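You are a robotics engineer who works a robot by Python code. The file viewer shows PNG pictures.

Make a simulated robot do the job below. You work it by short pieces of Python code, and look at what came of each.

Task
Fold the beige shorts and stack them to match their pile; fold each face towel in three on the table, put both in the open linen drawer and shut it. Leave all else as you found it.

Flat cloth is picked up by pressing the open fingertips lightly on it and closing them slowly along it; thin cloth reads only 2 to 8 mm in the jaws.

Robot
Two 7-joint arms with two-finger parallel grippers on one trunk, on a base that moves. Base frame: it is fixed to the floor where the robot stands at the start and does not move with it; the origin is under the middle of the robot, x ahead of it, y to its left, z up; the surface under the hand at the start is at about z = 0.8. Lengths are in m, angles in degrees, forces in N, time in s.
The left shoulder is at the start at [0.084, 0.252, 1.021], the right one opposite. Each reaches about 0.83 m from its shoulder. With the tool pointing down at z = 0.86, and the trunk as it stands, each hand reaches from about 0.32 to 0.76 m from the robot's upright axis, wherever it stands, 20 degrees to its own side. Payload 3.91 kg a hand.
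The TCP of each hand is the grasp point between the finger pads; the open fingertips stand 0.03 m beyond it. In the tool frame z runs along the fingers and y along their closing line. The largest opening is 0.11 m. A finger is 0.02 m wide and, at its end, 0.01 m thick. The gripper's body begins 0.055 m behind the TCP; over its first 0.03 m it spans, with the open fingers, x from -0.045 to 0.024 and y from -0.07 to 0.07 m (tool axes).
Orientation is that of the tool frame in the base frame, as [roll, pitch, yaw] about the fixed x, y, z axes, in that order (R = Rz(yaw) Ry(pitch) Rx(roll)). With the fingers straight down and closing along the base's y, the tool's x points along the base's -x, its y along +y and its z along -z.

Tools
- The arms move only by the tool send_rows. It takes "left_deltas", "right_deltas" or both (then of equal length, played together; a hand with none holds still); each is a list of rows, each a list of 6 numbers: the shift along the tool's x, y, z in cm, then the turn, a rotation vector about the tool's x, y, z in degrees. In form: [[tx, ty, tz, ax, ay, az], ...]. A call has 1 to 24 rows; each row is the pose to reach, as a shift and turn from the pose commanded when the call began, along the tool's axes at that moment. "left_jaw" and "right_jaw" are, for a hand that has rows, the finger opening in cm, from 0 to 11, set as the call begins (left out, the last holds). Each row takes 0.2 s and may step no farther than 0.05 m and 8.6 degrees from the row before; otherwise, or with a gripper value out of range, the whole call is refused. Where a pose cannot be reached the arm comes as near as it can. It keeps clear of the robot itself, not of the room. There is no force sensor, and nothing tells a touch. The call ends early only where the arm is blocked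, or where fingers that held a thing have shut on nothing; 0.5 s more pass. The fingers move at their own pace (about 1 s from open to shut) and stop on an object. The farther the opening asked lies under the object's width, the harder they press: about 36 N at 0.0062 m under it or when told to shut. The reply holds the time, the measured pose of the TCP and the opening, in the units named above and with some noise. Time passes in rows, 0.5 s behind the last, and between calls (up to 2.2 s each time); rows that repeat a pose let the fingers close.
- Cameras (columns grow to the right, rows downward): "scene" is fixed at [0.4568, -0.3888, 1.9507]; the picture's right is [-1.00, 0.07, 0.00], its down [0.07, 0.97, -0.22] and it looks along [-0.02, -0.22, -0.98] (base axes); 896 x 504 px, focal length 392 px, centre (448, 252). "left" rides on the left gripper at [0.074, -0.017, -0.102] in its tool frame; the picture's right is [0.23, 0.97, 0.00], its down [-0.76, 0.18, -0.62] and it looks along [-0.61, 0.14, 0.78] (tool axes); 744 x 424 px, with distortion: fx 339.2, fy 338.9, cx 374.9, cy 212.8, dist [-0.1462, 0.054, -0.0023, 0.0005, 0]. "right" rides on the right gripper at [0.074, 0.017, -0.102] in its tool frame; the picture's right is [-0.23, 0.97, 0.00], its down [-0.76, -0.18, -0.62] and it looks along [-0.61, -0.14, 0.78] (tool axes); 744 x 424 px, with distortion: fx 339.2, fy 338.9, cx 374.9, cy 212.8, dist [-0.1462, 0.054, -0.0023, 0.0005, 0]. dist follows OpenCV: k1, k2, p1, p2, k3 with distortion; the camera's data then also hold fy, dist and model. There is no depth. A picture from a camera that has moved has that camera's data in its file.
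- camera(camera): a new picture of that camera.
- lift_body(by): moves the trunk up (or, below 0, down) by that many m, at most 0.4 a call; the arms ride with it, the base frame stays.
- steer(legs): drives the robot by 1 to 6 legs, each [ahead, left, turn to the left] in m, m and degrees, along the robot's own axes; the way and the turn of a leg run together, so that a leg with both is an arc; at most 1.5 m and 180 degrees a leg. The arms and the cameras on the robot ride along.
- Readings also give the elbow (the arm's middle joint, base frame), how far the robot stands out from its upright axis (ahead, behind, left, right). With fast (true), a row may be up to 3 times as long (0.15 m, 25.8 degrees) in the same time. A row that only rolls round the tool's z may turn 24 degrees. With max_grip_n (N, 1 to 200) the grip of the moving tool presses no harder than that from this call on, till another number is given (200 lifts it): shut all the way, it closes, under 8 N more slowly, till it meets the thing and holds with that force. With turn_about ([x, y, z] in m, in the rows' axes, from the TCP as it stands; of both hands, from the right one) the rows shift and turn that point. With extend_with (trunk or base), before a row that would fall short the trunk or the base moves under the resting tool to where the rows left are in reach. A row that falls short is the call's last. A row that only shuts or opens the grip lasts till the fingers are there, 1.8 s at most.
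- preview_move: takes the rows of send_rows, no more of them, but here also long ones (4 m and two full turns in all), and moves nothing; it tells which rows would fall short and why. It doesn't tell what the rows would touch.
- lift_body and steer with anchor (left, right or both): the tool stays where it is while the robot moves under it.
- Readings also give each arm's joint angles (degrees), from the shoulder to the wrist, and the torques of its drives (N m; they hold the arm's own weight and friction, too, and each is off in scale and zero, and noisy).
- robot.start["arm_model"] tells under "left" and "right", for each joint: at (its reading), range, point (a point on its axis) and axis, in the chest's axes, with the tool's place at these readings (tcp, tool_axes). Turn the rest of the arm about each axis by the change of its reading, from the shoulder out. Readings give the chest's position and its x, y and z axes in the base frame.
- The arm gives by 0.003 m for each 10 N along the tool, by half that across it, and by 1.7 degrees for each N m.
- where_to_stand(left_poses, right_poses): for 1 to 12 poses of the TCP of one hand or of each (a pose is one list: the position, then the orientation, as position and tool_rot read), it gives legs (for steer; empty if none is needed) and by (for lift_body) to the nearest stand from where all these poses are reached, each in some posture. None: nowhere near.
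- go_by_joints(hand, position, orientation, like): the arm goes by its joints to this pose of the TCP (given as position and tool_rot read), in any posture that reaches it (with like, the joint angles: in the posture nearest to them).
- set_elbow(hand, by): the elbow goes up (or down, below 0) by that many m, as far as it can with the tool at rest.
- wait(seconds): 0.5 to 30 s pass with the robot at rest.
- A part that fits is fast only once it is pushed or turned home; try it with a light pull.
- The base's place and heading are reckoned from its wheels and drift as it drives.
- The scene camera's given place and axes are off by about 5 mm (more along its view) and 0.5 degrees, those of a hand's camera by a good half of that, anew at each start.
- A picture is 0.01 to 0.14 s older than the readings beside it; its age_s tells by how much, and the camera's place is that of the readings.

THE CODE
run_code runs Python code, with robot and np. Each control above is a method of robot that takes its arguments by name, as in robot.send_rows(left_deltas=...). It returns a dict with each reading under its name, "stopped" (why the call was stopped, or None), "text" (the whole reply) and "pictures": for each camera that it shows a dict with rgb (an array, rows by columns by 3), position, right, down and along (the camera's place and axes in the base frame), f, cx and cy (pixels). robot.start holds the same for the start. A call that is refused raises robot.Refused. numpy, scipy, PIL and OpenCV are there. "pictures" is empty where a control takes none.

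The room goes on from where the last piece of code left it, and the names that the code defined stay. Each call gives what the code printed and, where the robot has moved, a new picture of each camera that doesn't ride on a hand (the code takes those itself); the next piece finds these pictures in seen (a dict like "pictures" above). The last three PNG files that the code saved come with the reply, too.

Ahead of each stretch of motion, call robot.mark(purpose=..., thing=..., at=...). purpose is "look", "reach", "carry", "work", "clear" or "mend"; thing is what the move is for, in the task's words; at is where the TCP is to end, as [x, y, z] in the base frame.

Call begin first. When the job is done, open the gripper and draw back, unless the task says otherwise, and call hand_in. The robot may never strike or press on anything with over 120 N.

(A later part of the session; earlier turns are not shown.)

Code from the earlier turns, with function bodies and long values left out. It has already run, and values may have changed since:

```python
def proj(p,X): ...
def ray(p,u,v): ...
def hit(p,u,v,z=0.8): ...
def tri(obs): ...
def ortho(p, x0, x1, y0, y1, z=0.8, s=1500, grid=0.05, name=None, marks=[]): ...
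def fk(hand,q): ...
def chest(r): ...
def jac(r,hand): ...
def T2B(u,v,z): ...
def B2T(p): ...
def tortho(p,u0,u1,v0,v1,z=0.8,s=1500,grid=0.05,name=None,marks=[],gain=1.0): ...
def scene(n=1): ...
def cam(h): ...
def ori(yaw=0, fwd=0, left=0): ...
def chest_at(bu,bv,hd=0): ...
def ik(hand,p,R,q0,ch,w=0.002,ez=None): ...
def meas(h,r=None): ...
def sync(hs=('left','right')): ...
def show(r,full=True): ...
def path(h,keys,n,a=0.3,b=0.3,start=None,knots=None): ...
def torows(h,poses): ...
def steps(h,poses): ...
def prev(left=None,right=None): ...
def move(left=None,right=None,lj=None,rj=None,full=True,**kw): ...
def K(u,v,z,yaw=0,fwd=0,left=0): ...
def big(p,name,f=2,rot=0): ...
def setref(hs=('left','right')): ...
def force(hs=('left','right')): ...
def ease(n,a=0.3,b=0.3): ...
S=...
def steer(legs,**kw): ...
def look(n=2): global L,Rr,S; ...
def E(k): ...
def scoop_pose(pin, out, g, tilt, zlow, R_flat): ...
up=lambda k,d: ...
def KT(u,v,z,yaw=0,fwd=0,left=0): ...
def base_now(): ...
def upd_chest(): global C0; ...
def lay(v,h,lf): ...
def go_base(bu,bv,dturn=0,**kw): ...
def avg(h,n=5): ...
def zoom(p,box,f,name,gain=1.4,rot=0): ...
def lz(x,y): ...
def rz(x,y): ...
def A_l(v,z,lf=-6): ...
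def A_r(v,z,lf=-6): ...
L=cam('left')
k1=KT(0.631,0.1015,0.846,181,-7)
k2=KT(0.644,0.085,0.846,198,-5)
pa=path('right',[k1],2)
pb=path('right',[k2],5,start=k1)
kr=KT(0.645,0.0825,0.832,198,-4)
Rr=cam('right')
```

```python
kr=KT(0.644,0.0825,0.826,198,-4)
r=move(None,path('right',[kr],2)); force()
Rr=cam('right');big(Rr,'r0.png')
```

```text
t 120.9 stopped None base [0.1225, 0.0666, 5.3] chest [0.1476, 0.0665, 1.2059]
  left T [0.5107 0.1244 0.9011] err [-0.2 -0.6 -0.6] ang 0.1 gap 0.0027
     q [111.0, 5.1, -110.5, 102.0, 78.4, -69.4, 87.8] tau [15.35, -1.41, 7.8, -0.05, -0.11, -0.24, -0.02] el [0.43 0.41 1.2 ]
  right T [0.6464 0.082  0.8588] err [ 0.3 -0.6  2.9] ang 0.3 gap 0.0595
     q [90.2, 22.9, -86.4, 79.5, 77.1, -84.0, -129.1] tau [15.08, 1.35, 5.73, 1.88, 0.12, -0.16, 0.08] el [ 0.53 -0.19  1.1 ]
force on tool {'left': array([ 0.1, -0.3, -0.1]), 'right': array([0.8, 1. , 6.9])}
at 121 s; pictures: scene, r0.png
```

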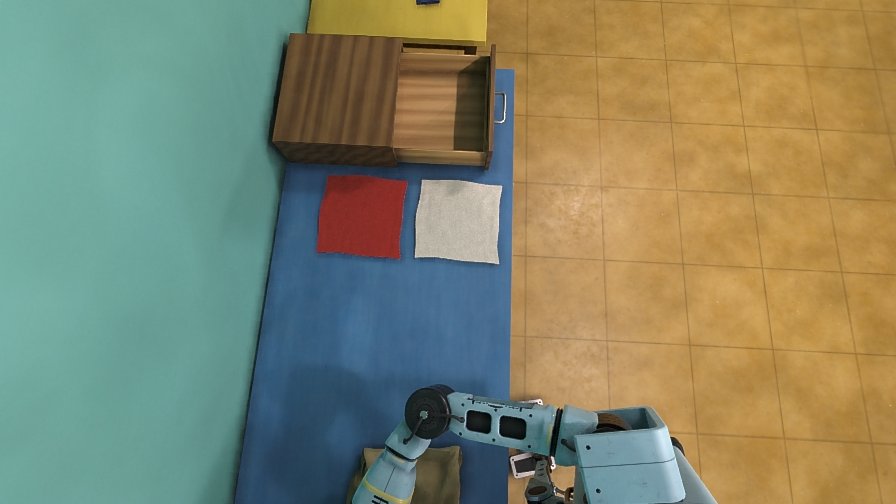

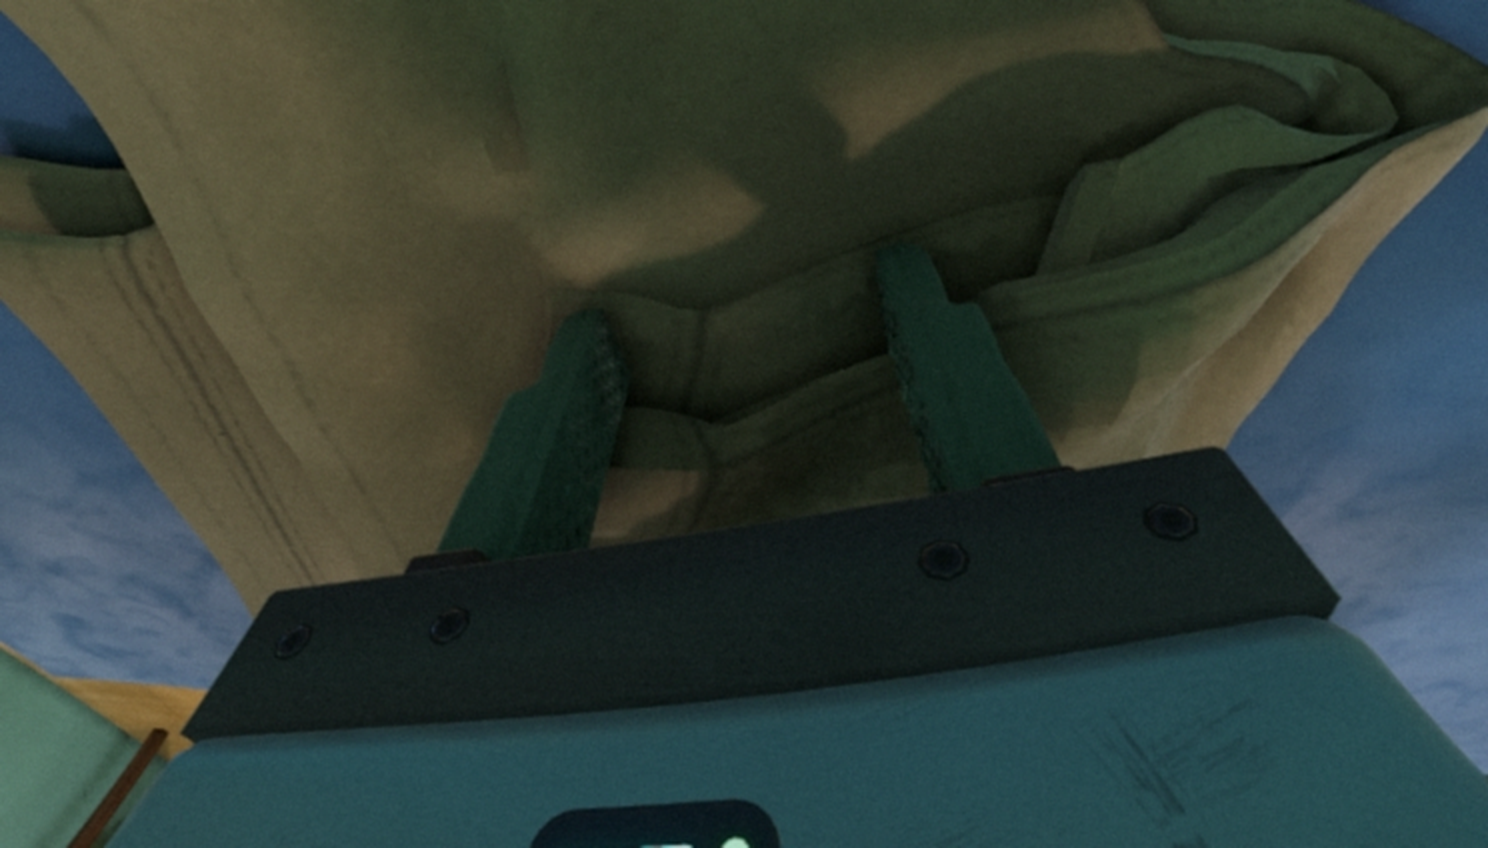

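```python
r=move(None,[kr],rj=3.2); force()
Rr=cam('right');big(Rr,'r0.png')
```

```text
t 122.1 stopped None base [0.1225, 0.0666, 5.3] chest [0.1476, 0.0665, 1.2058]
  left T [0.5107 0.1245 0.9013] err [-0.2 -0.5 -0.4] ang 0.1 gap 0.0027
     q [111.1, 5.1, -110.5, 102.1, 78.4, -69.4, 87.9] tau [15.66, -0.91, 8.01, 0.63, -0.07, -0.16, -0.06] el [0.43 0.41 1.2 ]
  right T [0.646  0.0824 0.8572] err [-0.1 -0.1  1.3] ang 0.1 gap 0.0299
     q [90.2, 22.7, -86.6, 79.4, 76.7, -84.0, -128.9] tau [17.04, 0.74, 6.3, 1.6, -0.02, -0.07, 0.12] el [ 0.53 -0.19  1.1 ]
force on tool {'left': array([ 0.7, -0.5, -1.3]), 'right': array([-0.3,  0.5,  4.3])}
at 122 s; pictures: scene, r0.png
```

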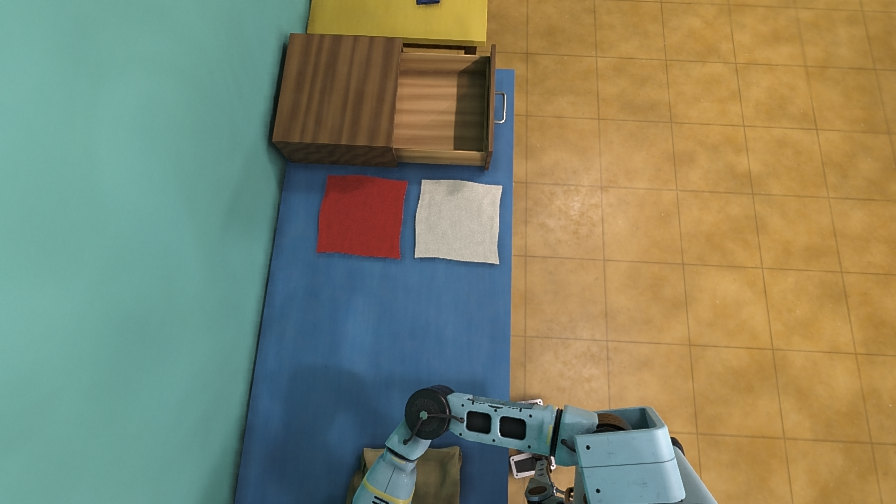

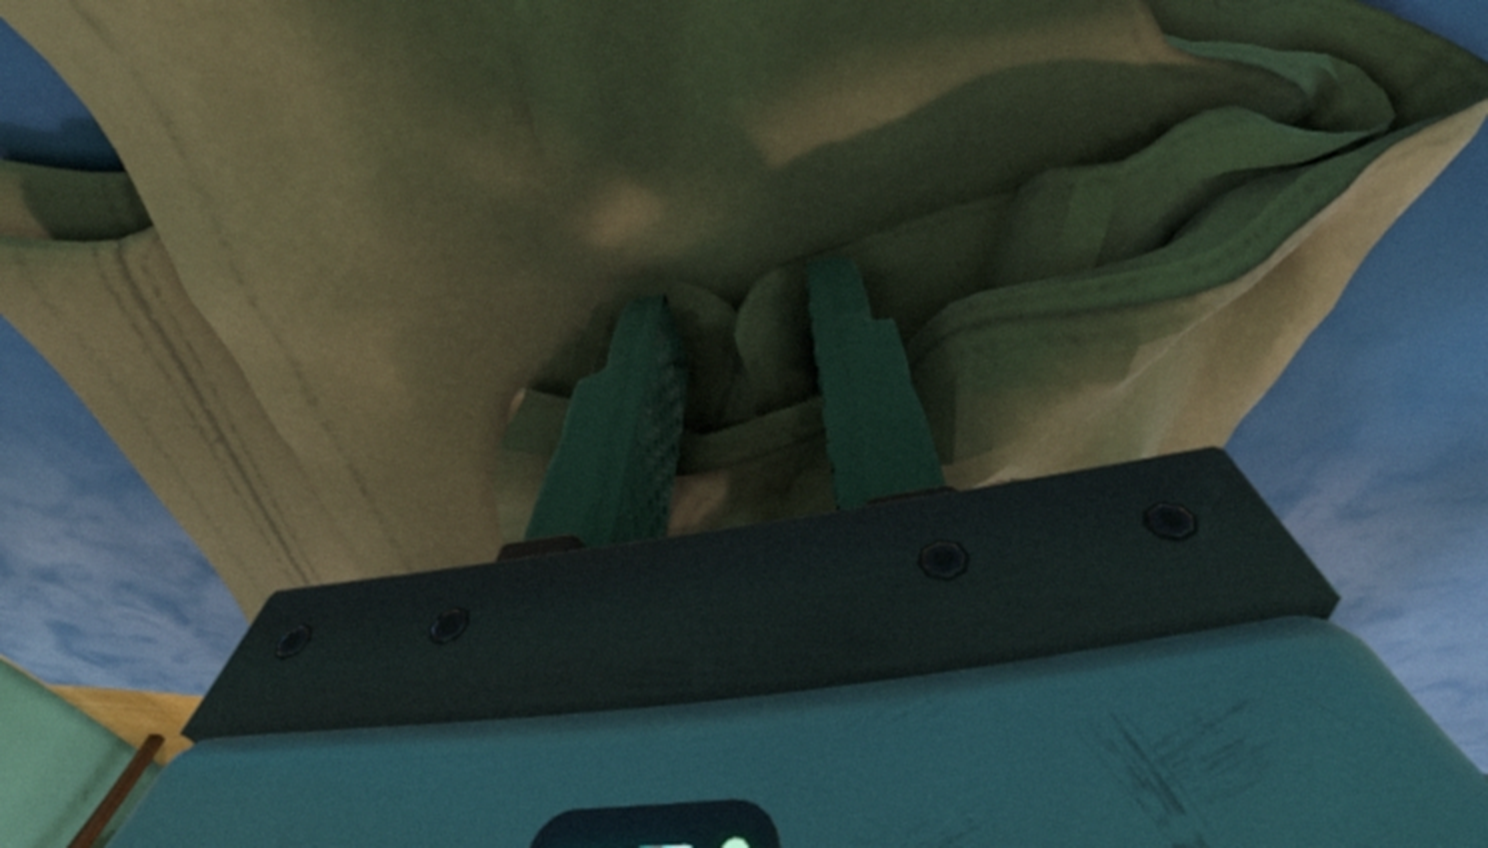

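```python
r=move(None,[kr],rj=0); force()
Rr=cam('right');big(Rr,'r0.png')
```

```text
t 123.5 stopped None base [0.1225, 0.0666, 5.3] chest [0.1477, 0.0664, 1.2058]
  left T [0.5108 0.1245 0.9013] err [-0.1 -0.5 -0.4] ang 0.1 gap 0.0027
     q [111.1, 5.1, -110.5, 102.1, 78.4, -69.4, 87.9] tau [16.07, -1.24, 8.21, 0.62, -0.1, -0.16, 0.0] el [0.43 0.41 1.2 ]
  right T [0.6461 0.0823 0.8575] err [-0.  -0.2  1.6] ang 0.3 gap 0.0044
     q [90.1, 22.9, -86.5, 79.6, 76.7, -83.8, -128.8] tau [17.18, 0.81, 6.79, 1.89, 0.05, 0.01, 0.11] el [ 0.53 -0.19  1.09]
force on tool {'left': array([ 0.7, -0.3, -2.2]), 'right': array([-0.2,  0.2,  3.6])}
at 124 s; pictures: scene, r0.png
```

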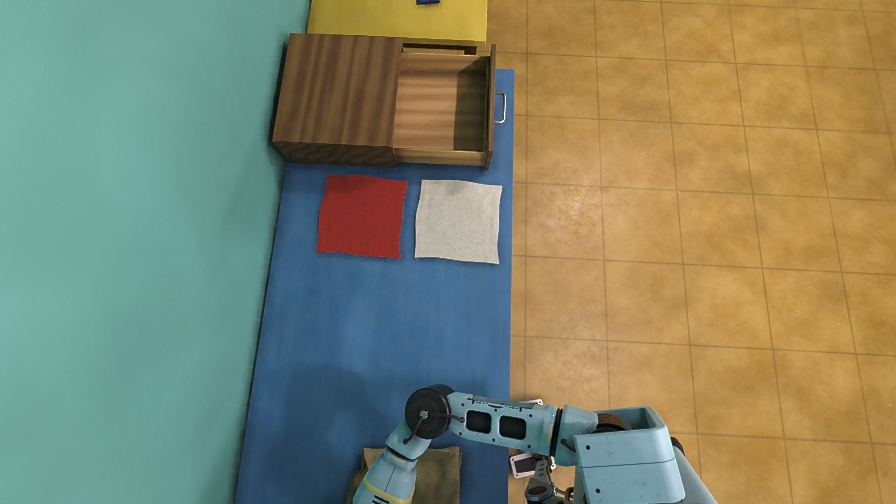

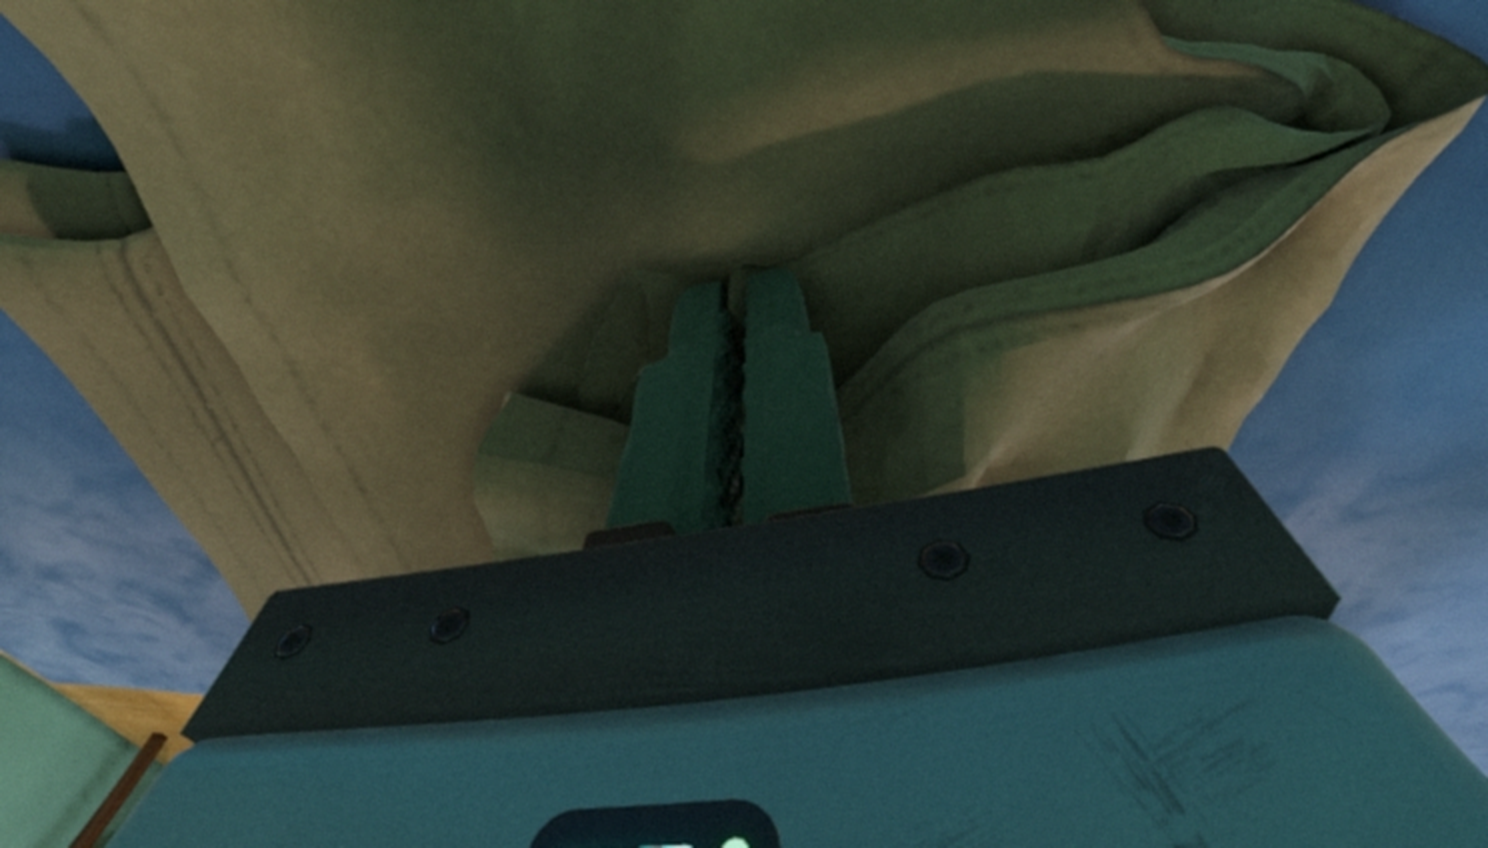

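```python
robot.mark(purpose='work',thing='waist of the beige shorts',at=list(KT(0.522,0.228,0.85,0,8)[0]))
pl=path('left',[KT(0.516,0.127,0.878,0,8),KT(0.519,0.155,0.885,0,8),KT(0.523,0.20,0.880,0,8)],11)
pr=path('right',[KT(0.645,0.092,0.860,197,-5),KT(0.648,0.125,0.872,196,-6),KT(0.652,0.172,0.868,195,-6)],11)
if prev(pl,pr): r=move(pl,pr); force()
look(2); big(S,'s.png')
```

```text
left max step [0.012 0.   ]
right max step [0.017 0.61 ]
every row is in reach
t 126.2 stopped None base [0.1225, 0.0666, 5.3] chest [0.1475, 0.0662, 1.2065]
  left T [0.5188 0.1995 0.9091] err [-0.1 -0.5 -0.6] ang 0.1 gap 0.0027
     q [113.1, 17.1, -112.0, 108.0, 78.0, -67.8, 81.7] tau [15.7, -0.52, 8.11, 0.42, -0.11, -0.16, 0.02] el [0.41 0.47 1.21]
  right T [0.655  0.1711 0.8983] err [-0.2 -0.8  0.5] ang 0.2 gap 0.0041
     q [94.4, 7.0, -84.4, 61.8, 80.6, -88.4, -128.5] tau [20.17, -0.32, 6.86, 2.46, 0.08, 0.17, 0.11] el [ 0.53 -0.1   1.12]
force on tool {'left': array([ 0.4, -0.6, -1.3]), 'right': array([-0.6, -0.9, -0.6])}
at 126 s; pictures: scene, l.png, r.png, s.png
```

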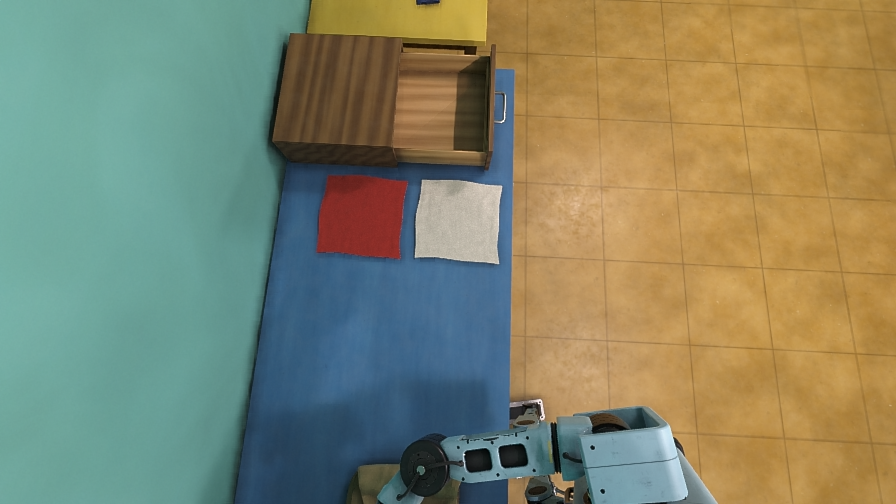

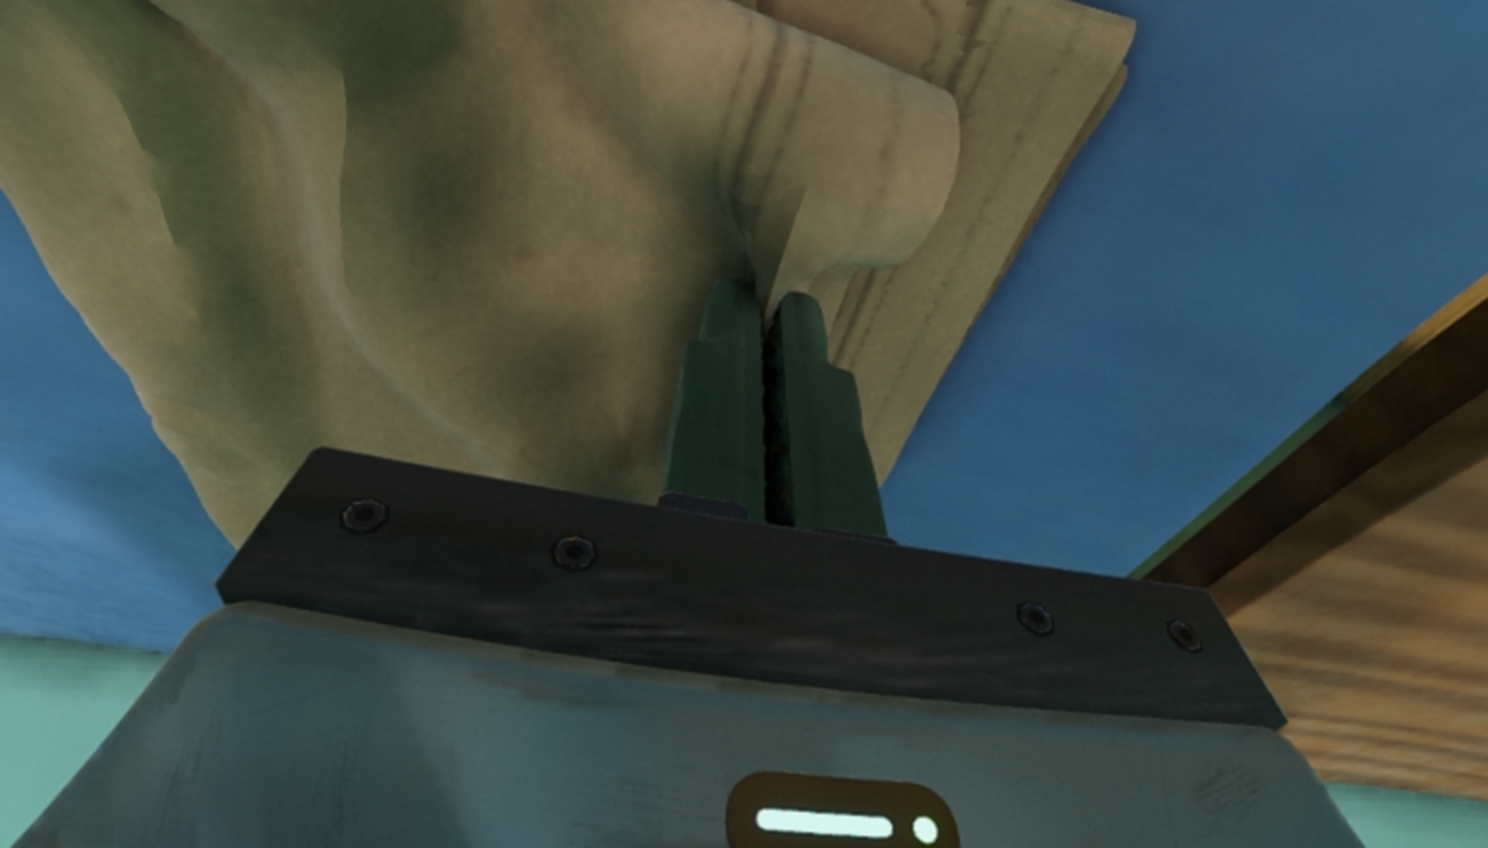

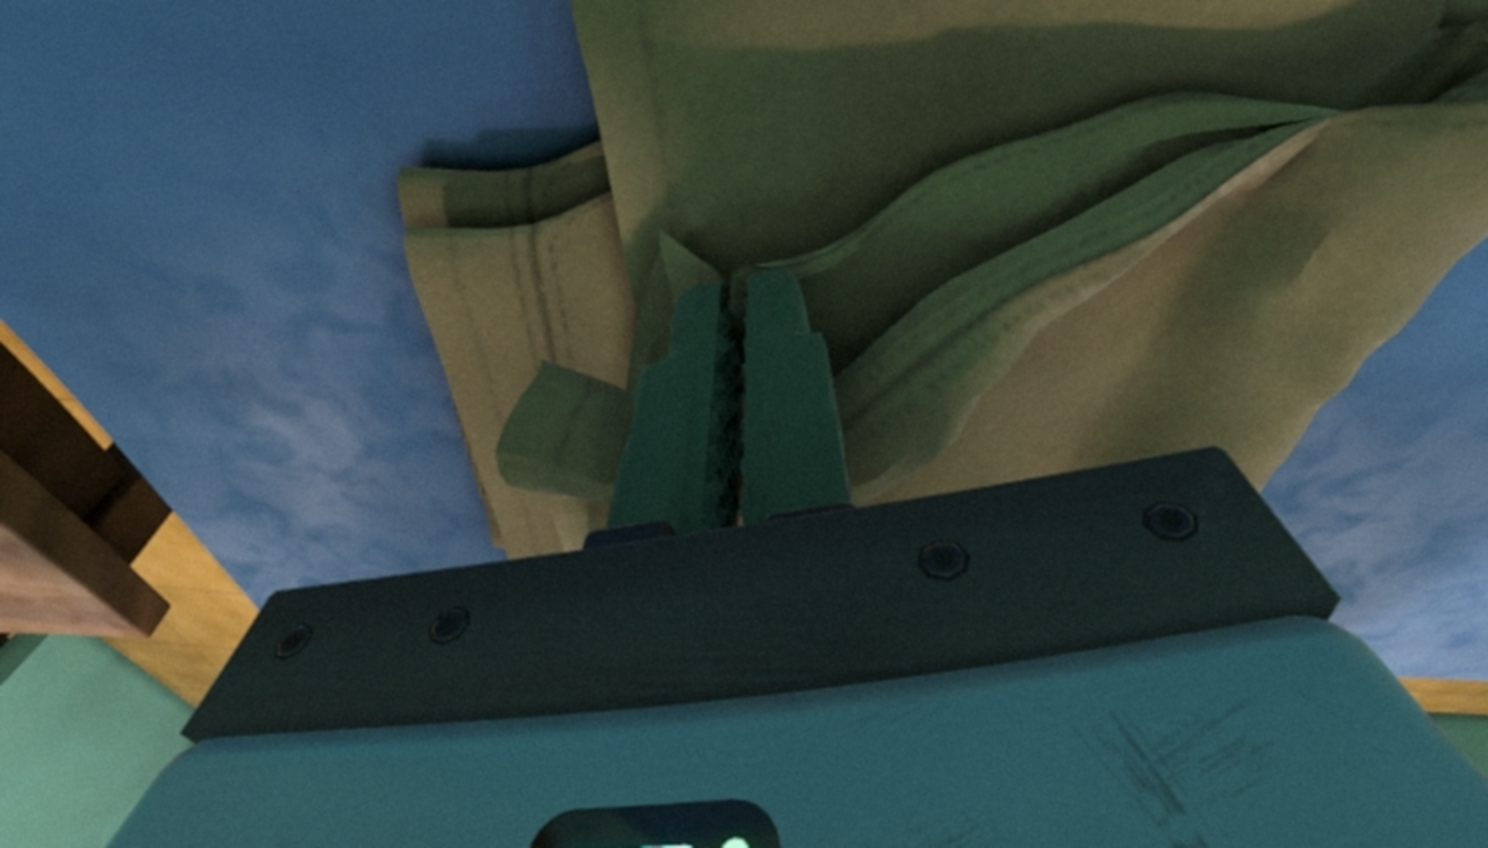

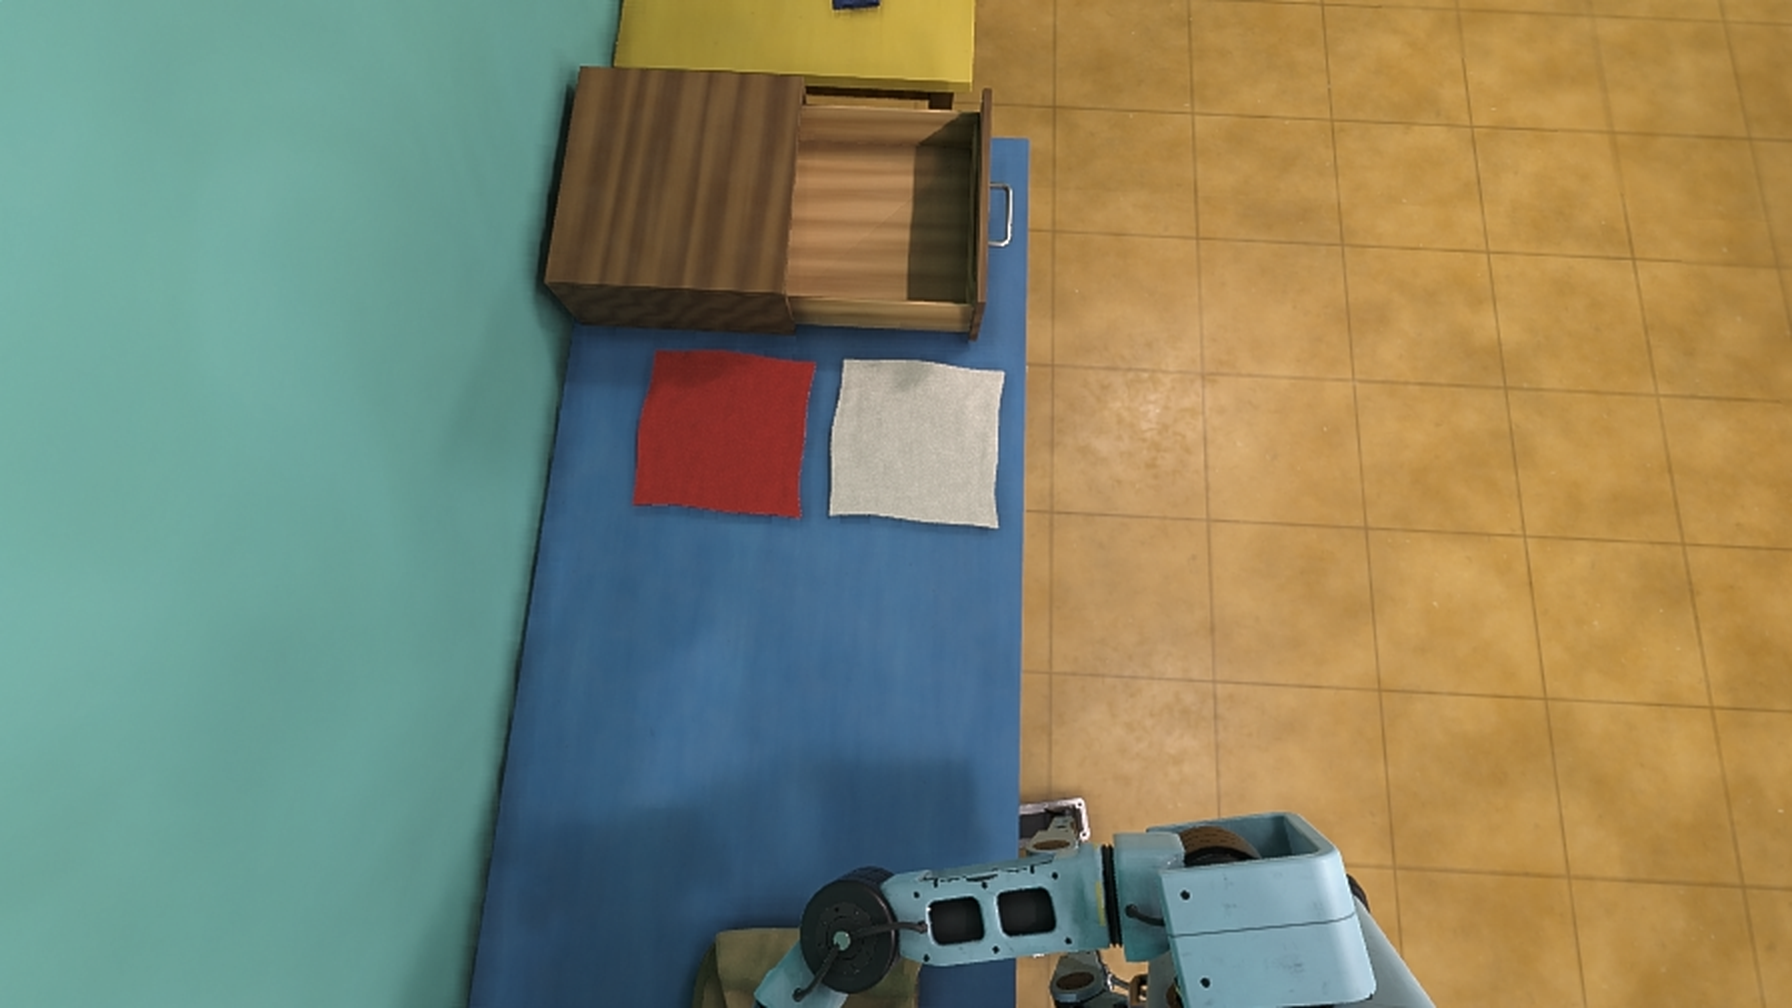

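```python
tortho(L,0.40,0.80,-0.10,0.32,z=0.85,s=2200,grid=0.05,gain=1.5,name='ol.png')
tortho(Rr,0.40,0.80,-0.10,0.32,z=0.838,s=2200,grid=0.05,gain=1.7,name='or.png')
tortho(S,0.40,0.85,-0.12,0.12,z=0.84,s=2200,grid=0.05,gain=1.7,name='os.png')
for nm,p,px in [('L near corner',L,(955,95)),('R top corner',Rr,(545,365)),('R inner corner',Rr,(660,232))]:
    print(nm,[B2T(hit(p,px[0]/2,px[1]/2,z)).round(3) for z in (0.86,0.87,0.88,0.89)])
```

```text
L near corner [array([0.472, 0.229, 0.86 ]), array([0.469, 0.225, 0.87 ]), array([0.466, 0.222, 0.88 ]), array([0.463, 0.219, 0.89 ])]
R top corner [array([0.63 , 0.223, 0.86 ]), array([0.638, 0.219, 0.87 ]), array([0.646, 0.215, 0.88 ]), array([0.655, 0.211, 0.89 ])]
R inner corner [array([0.668, 0.191, 0.86 ]), array([0.673, 0.19 , 0.87 ]), array([0.679, 0.188, 0.88 ]), array([0.684, 0.187, 0.89 ])]
at 126 s; pictures: ol.png, or.png, os.png
```

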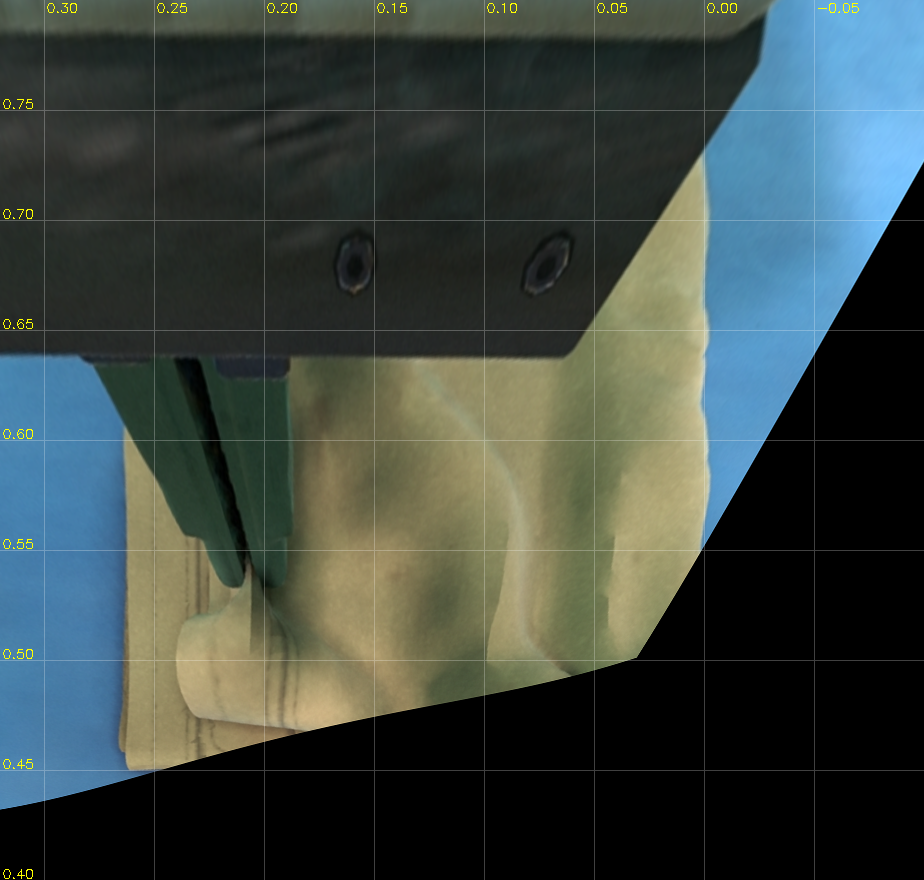

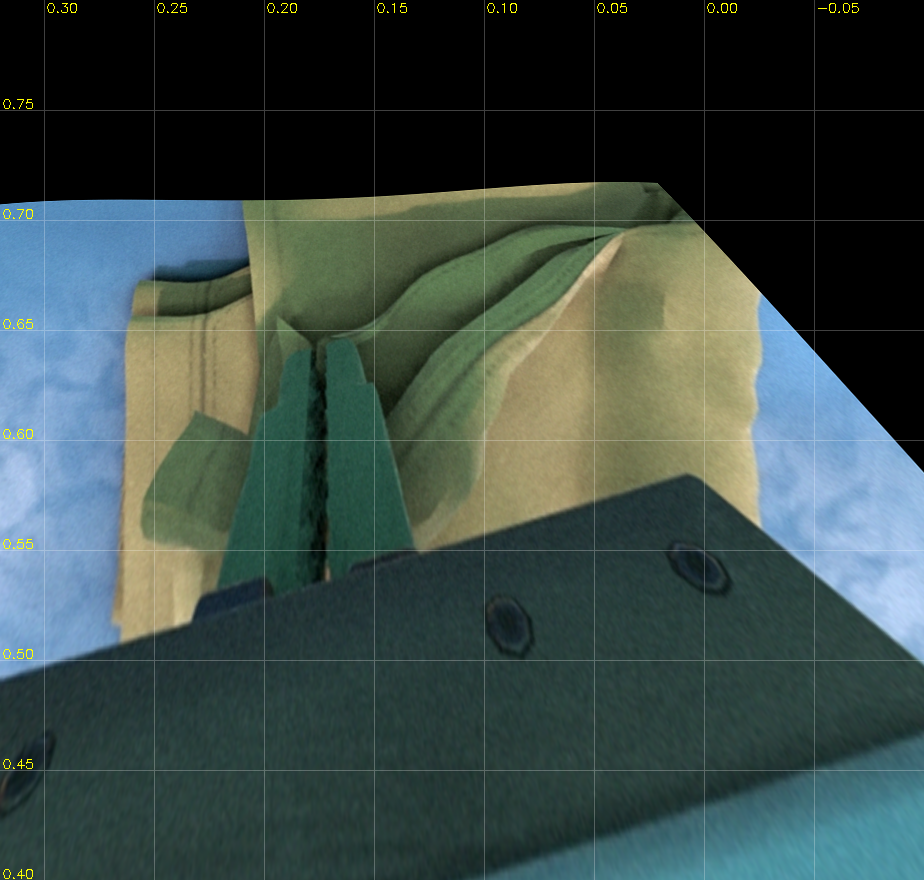

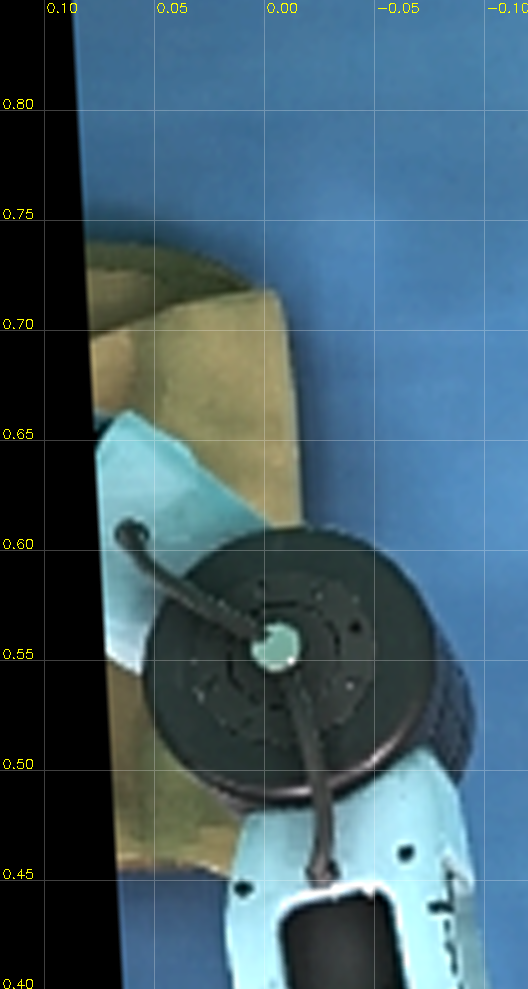

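```python
kl=KT(0.521,0.238,0.846,0,8); kr=KT(0.649,0.213,0.843,194,-6)
pl=path('left',[KT(0.522,0.226,0.866,0,8),kl],7)
pr=path('right',[KT(0.651,0.20,0.858,194.5,-6),kr],7)
if prev(pl,pr): r=move(pl,pr); force()
look(2)
tortho(L,0.40,0.80,-0.10,0.32,z=0.842,s=2200,grid=0.05,gain=1.5,name='ol.png')
```

```text
left max step [0.011 0.   ]
right max step [0.01  0.253]
every row is in reach
t 127.9 stopped None base [0.1225, 0.0666, 5.3] chest [0.1474, 0.0663, 1.2065]
  left T [0.5173 0.2371 0.8757] err [ 0.3 -0.9 -0. ] ang 0.2 gap 0.0027
     q [109.9, 22.2, -114.8, 108.6, 73.4, -64.9, 79.2] tau [15.84, -1.67, 7.12, 1.04, -0.15, -0.14, -0.03] el [0.39 0.5  1.19]
  right T [0.6519 0.212  0.8729] err [-0.4 -1.   0.1] ang 0.2 gap 0.0041
     q [92.7, -2.2, -84.7, 49.0, 79.0, -85.9, -130.9] tau [19.5, -1.16, 5.78, 2.56, 0.17, 0.23, 0.15] el [ 0.51 -0.05  1.11]
force on tool {'left': array([ 0.7, -0. , -0.5]), 'right': array([-0.1, -1.6,  0.9])}
at 128 s; pictures: scene, l.png, r.png, ol.png
```

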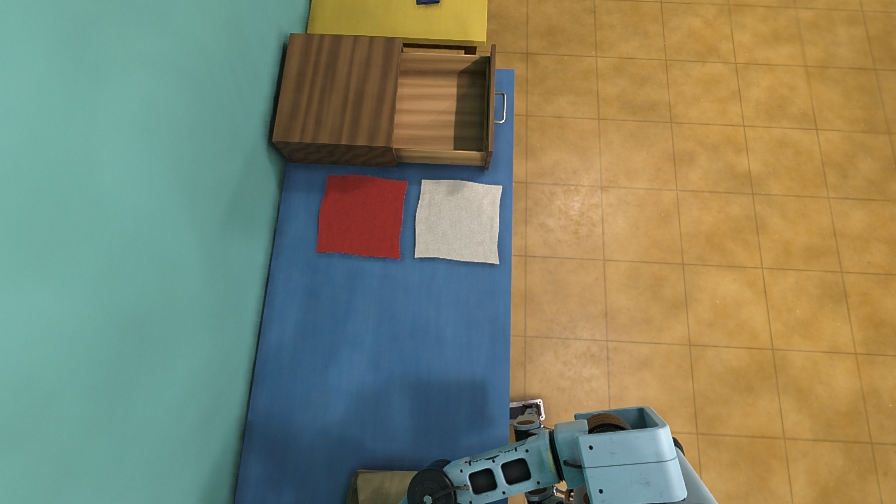

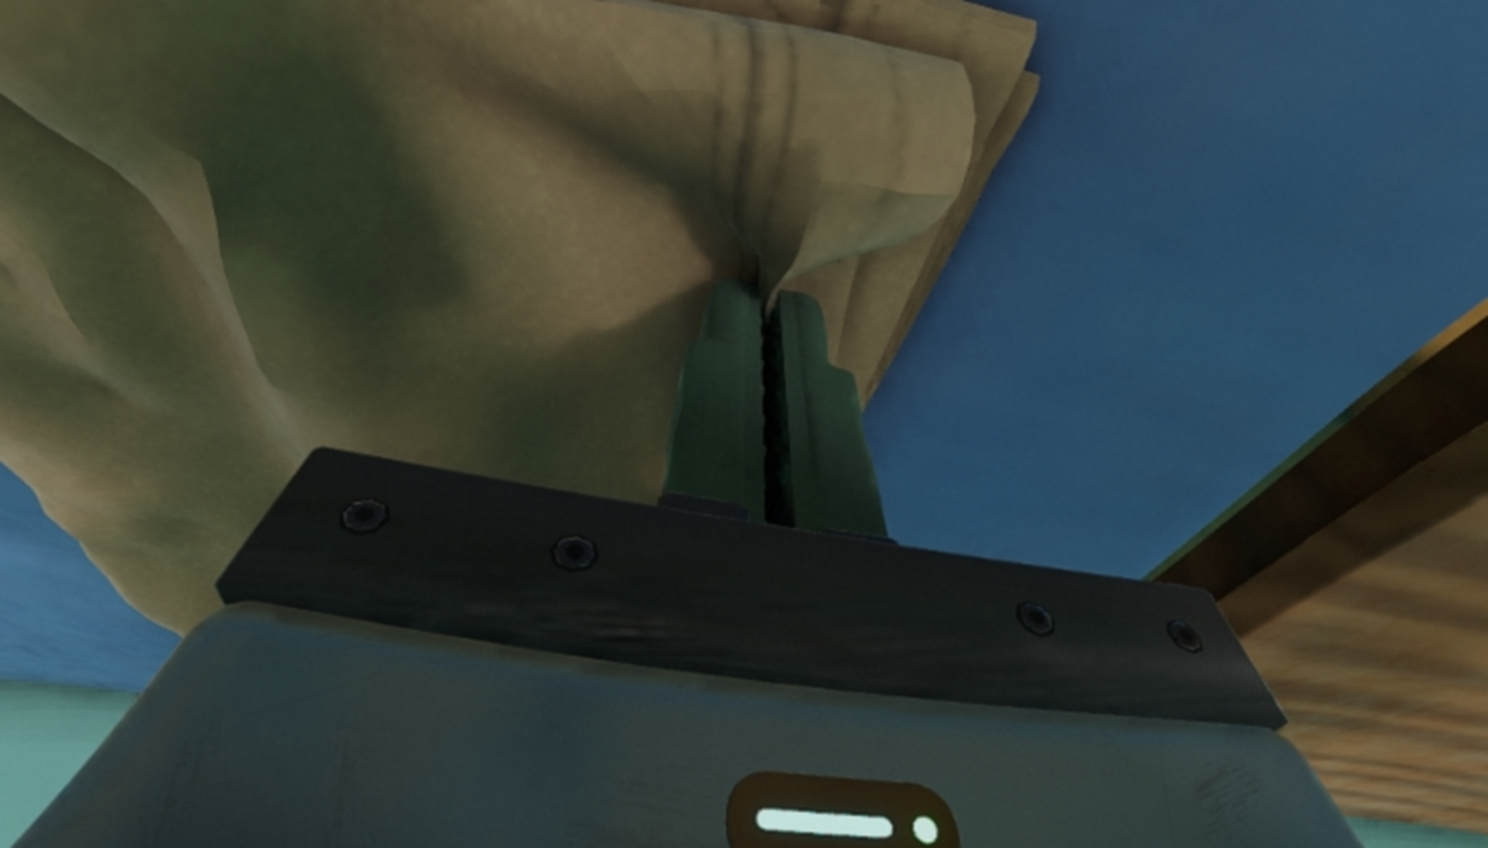

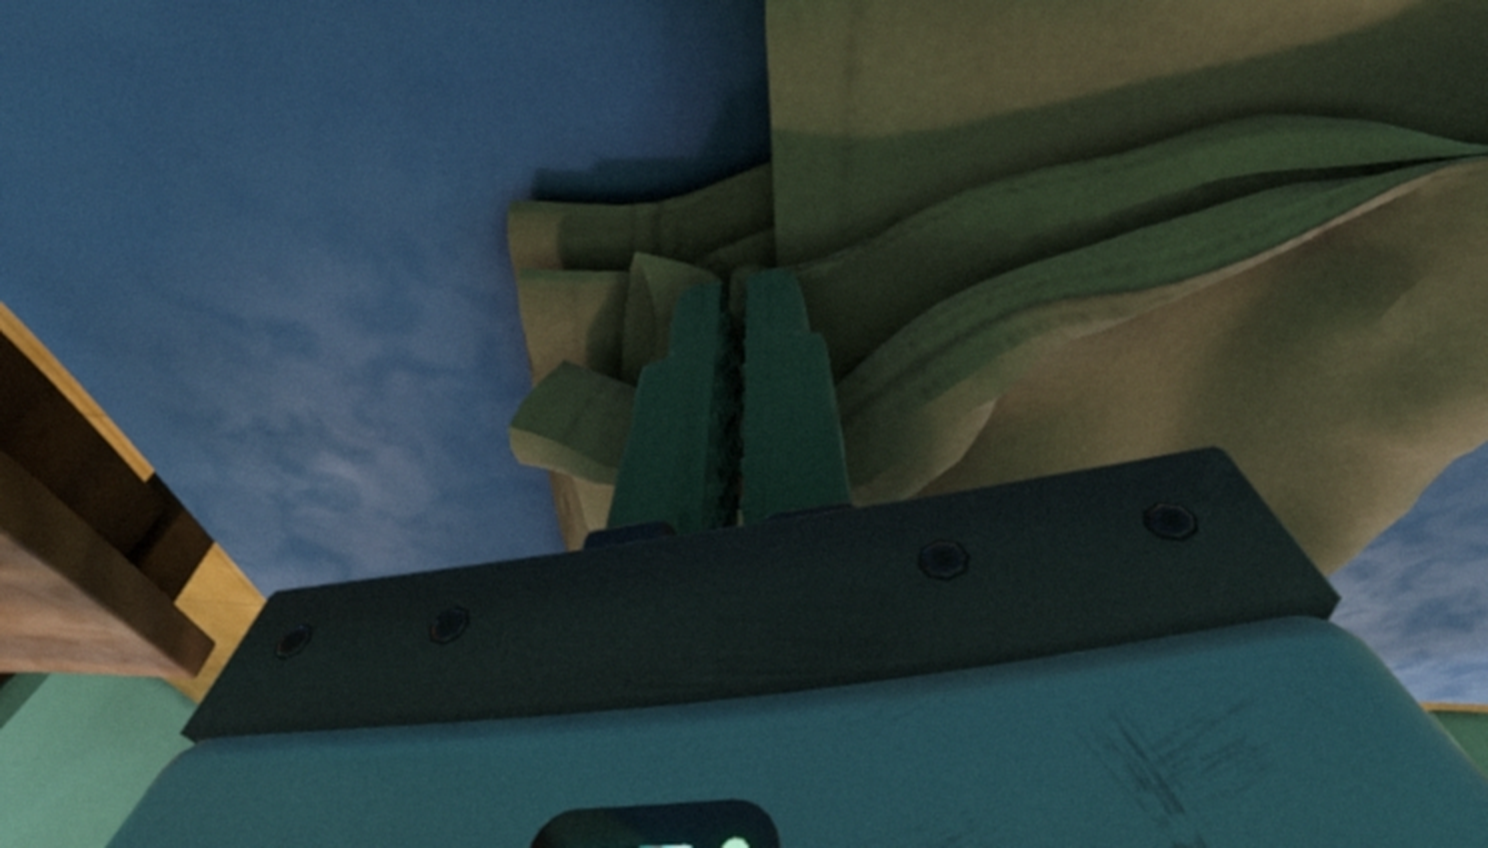

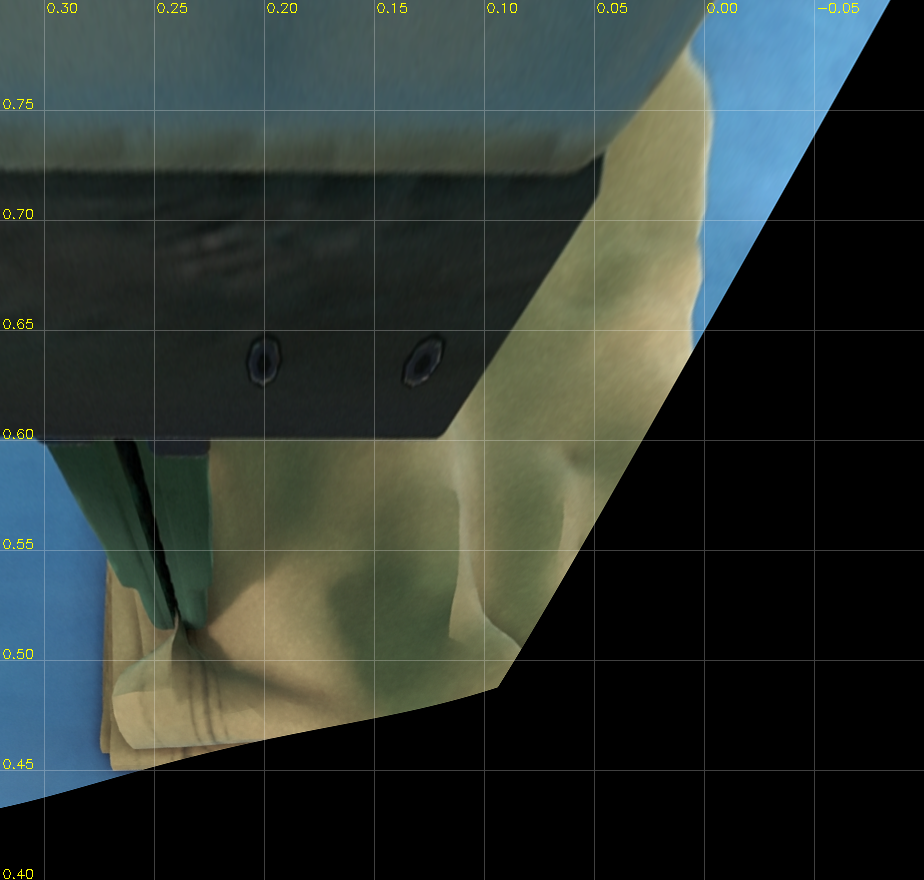

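```python
robot.mark(purpose='clear',thing='beige shorts',at=list(KT(0.52,0.262,0.843,0,8)[0]))
pl=[KT(0.521,0.252,0.843,0,8),KT(0.520,0.261,0.842,0,8),KT(0.520,0.263,0.842,0,8)]
pr=[KT(0.648,0.228,0.840,194,-6),KT(0.648,0.238,0.839,194,-6),KT(0.648,0.241,0.839,194,-6)]
if prev(pl,pr): r=move(pl,pr,lj=3.6,rj=5.0); force()
look(2)
```

```text
left max step [0.014 0.   ]
right max step [0.015 0.   ]
every row is in reach
t 129.1 stopped None base [0.1225, 0.0666, 5.3] chest [0.1469, 0.0661, 1.2072]
  left T [0.5155 0.2626 0.8717] err [-0.4 -0.4 -0. ] ang 0.1 gap 0.0357
     q [110.5, 25.8, -116.6, 109.8, 72.8, -63.2, 77.1] tau [15.93, -1.46, 7.22, 0.59, -0.08, -0.26, 0.03] el [0.38 0.52 1.19]
  right T [0.6506 0.2401 0.8688] err [-0.6 -0.8 -0. ] ang 0.2 gap 0.0496
     q [92.6, -9.6, -84.5, 37.6, 78.6, -84.9, -134.7] tau [19.49, -1.72, 4.65, 2.15, 0.23, 0.16, 0.11] el [ 0.49 -0.01  1.11]
force on tool {'left': array([ 0.8, -0.6, -0.8]), 'right': array([ 0.2, -1.5,  1.2])}
at 129 s; pictures: scene, l.png, r.png
```

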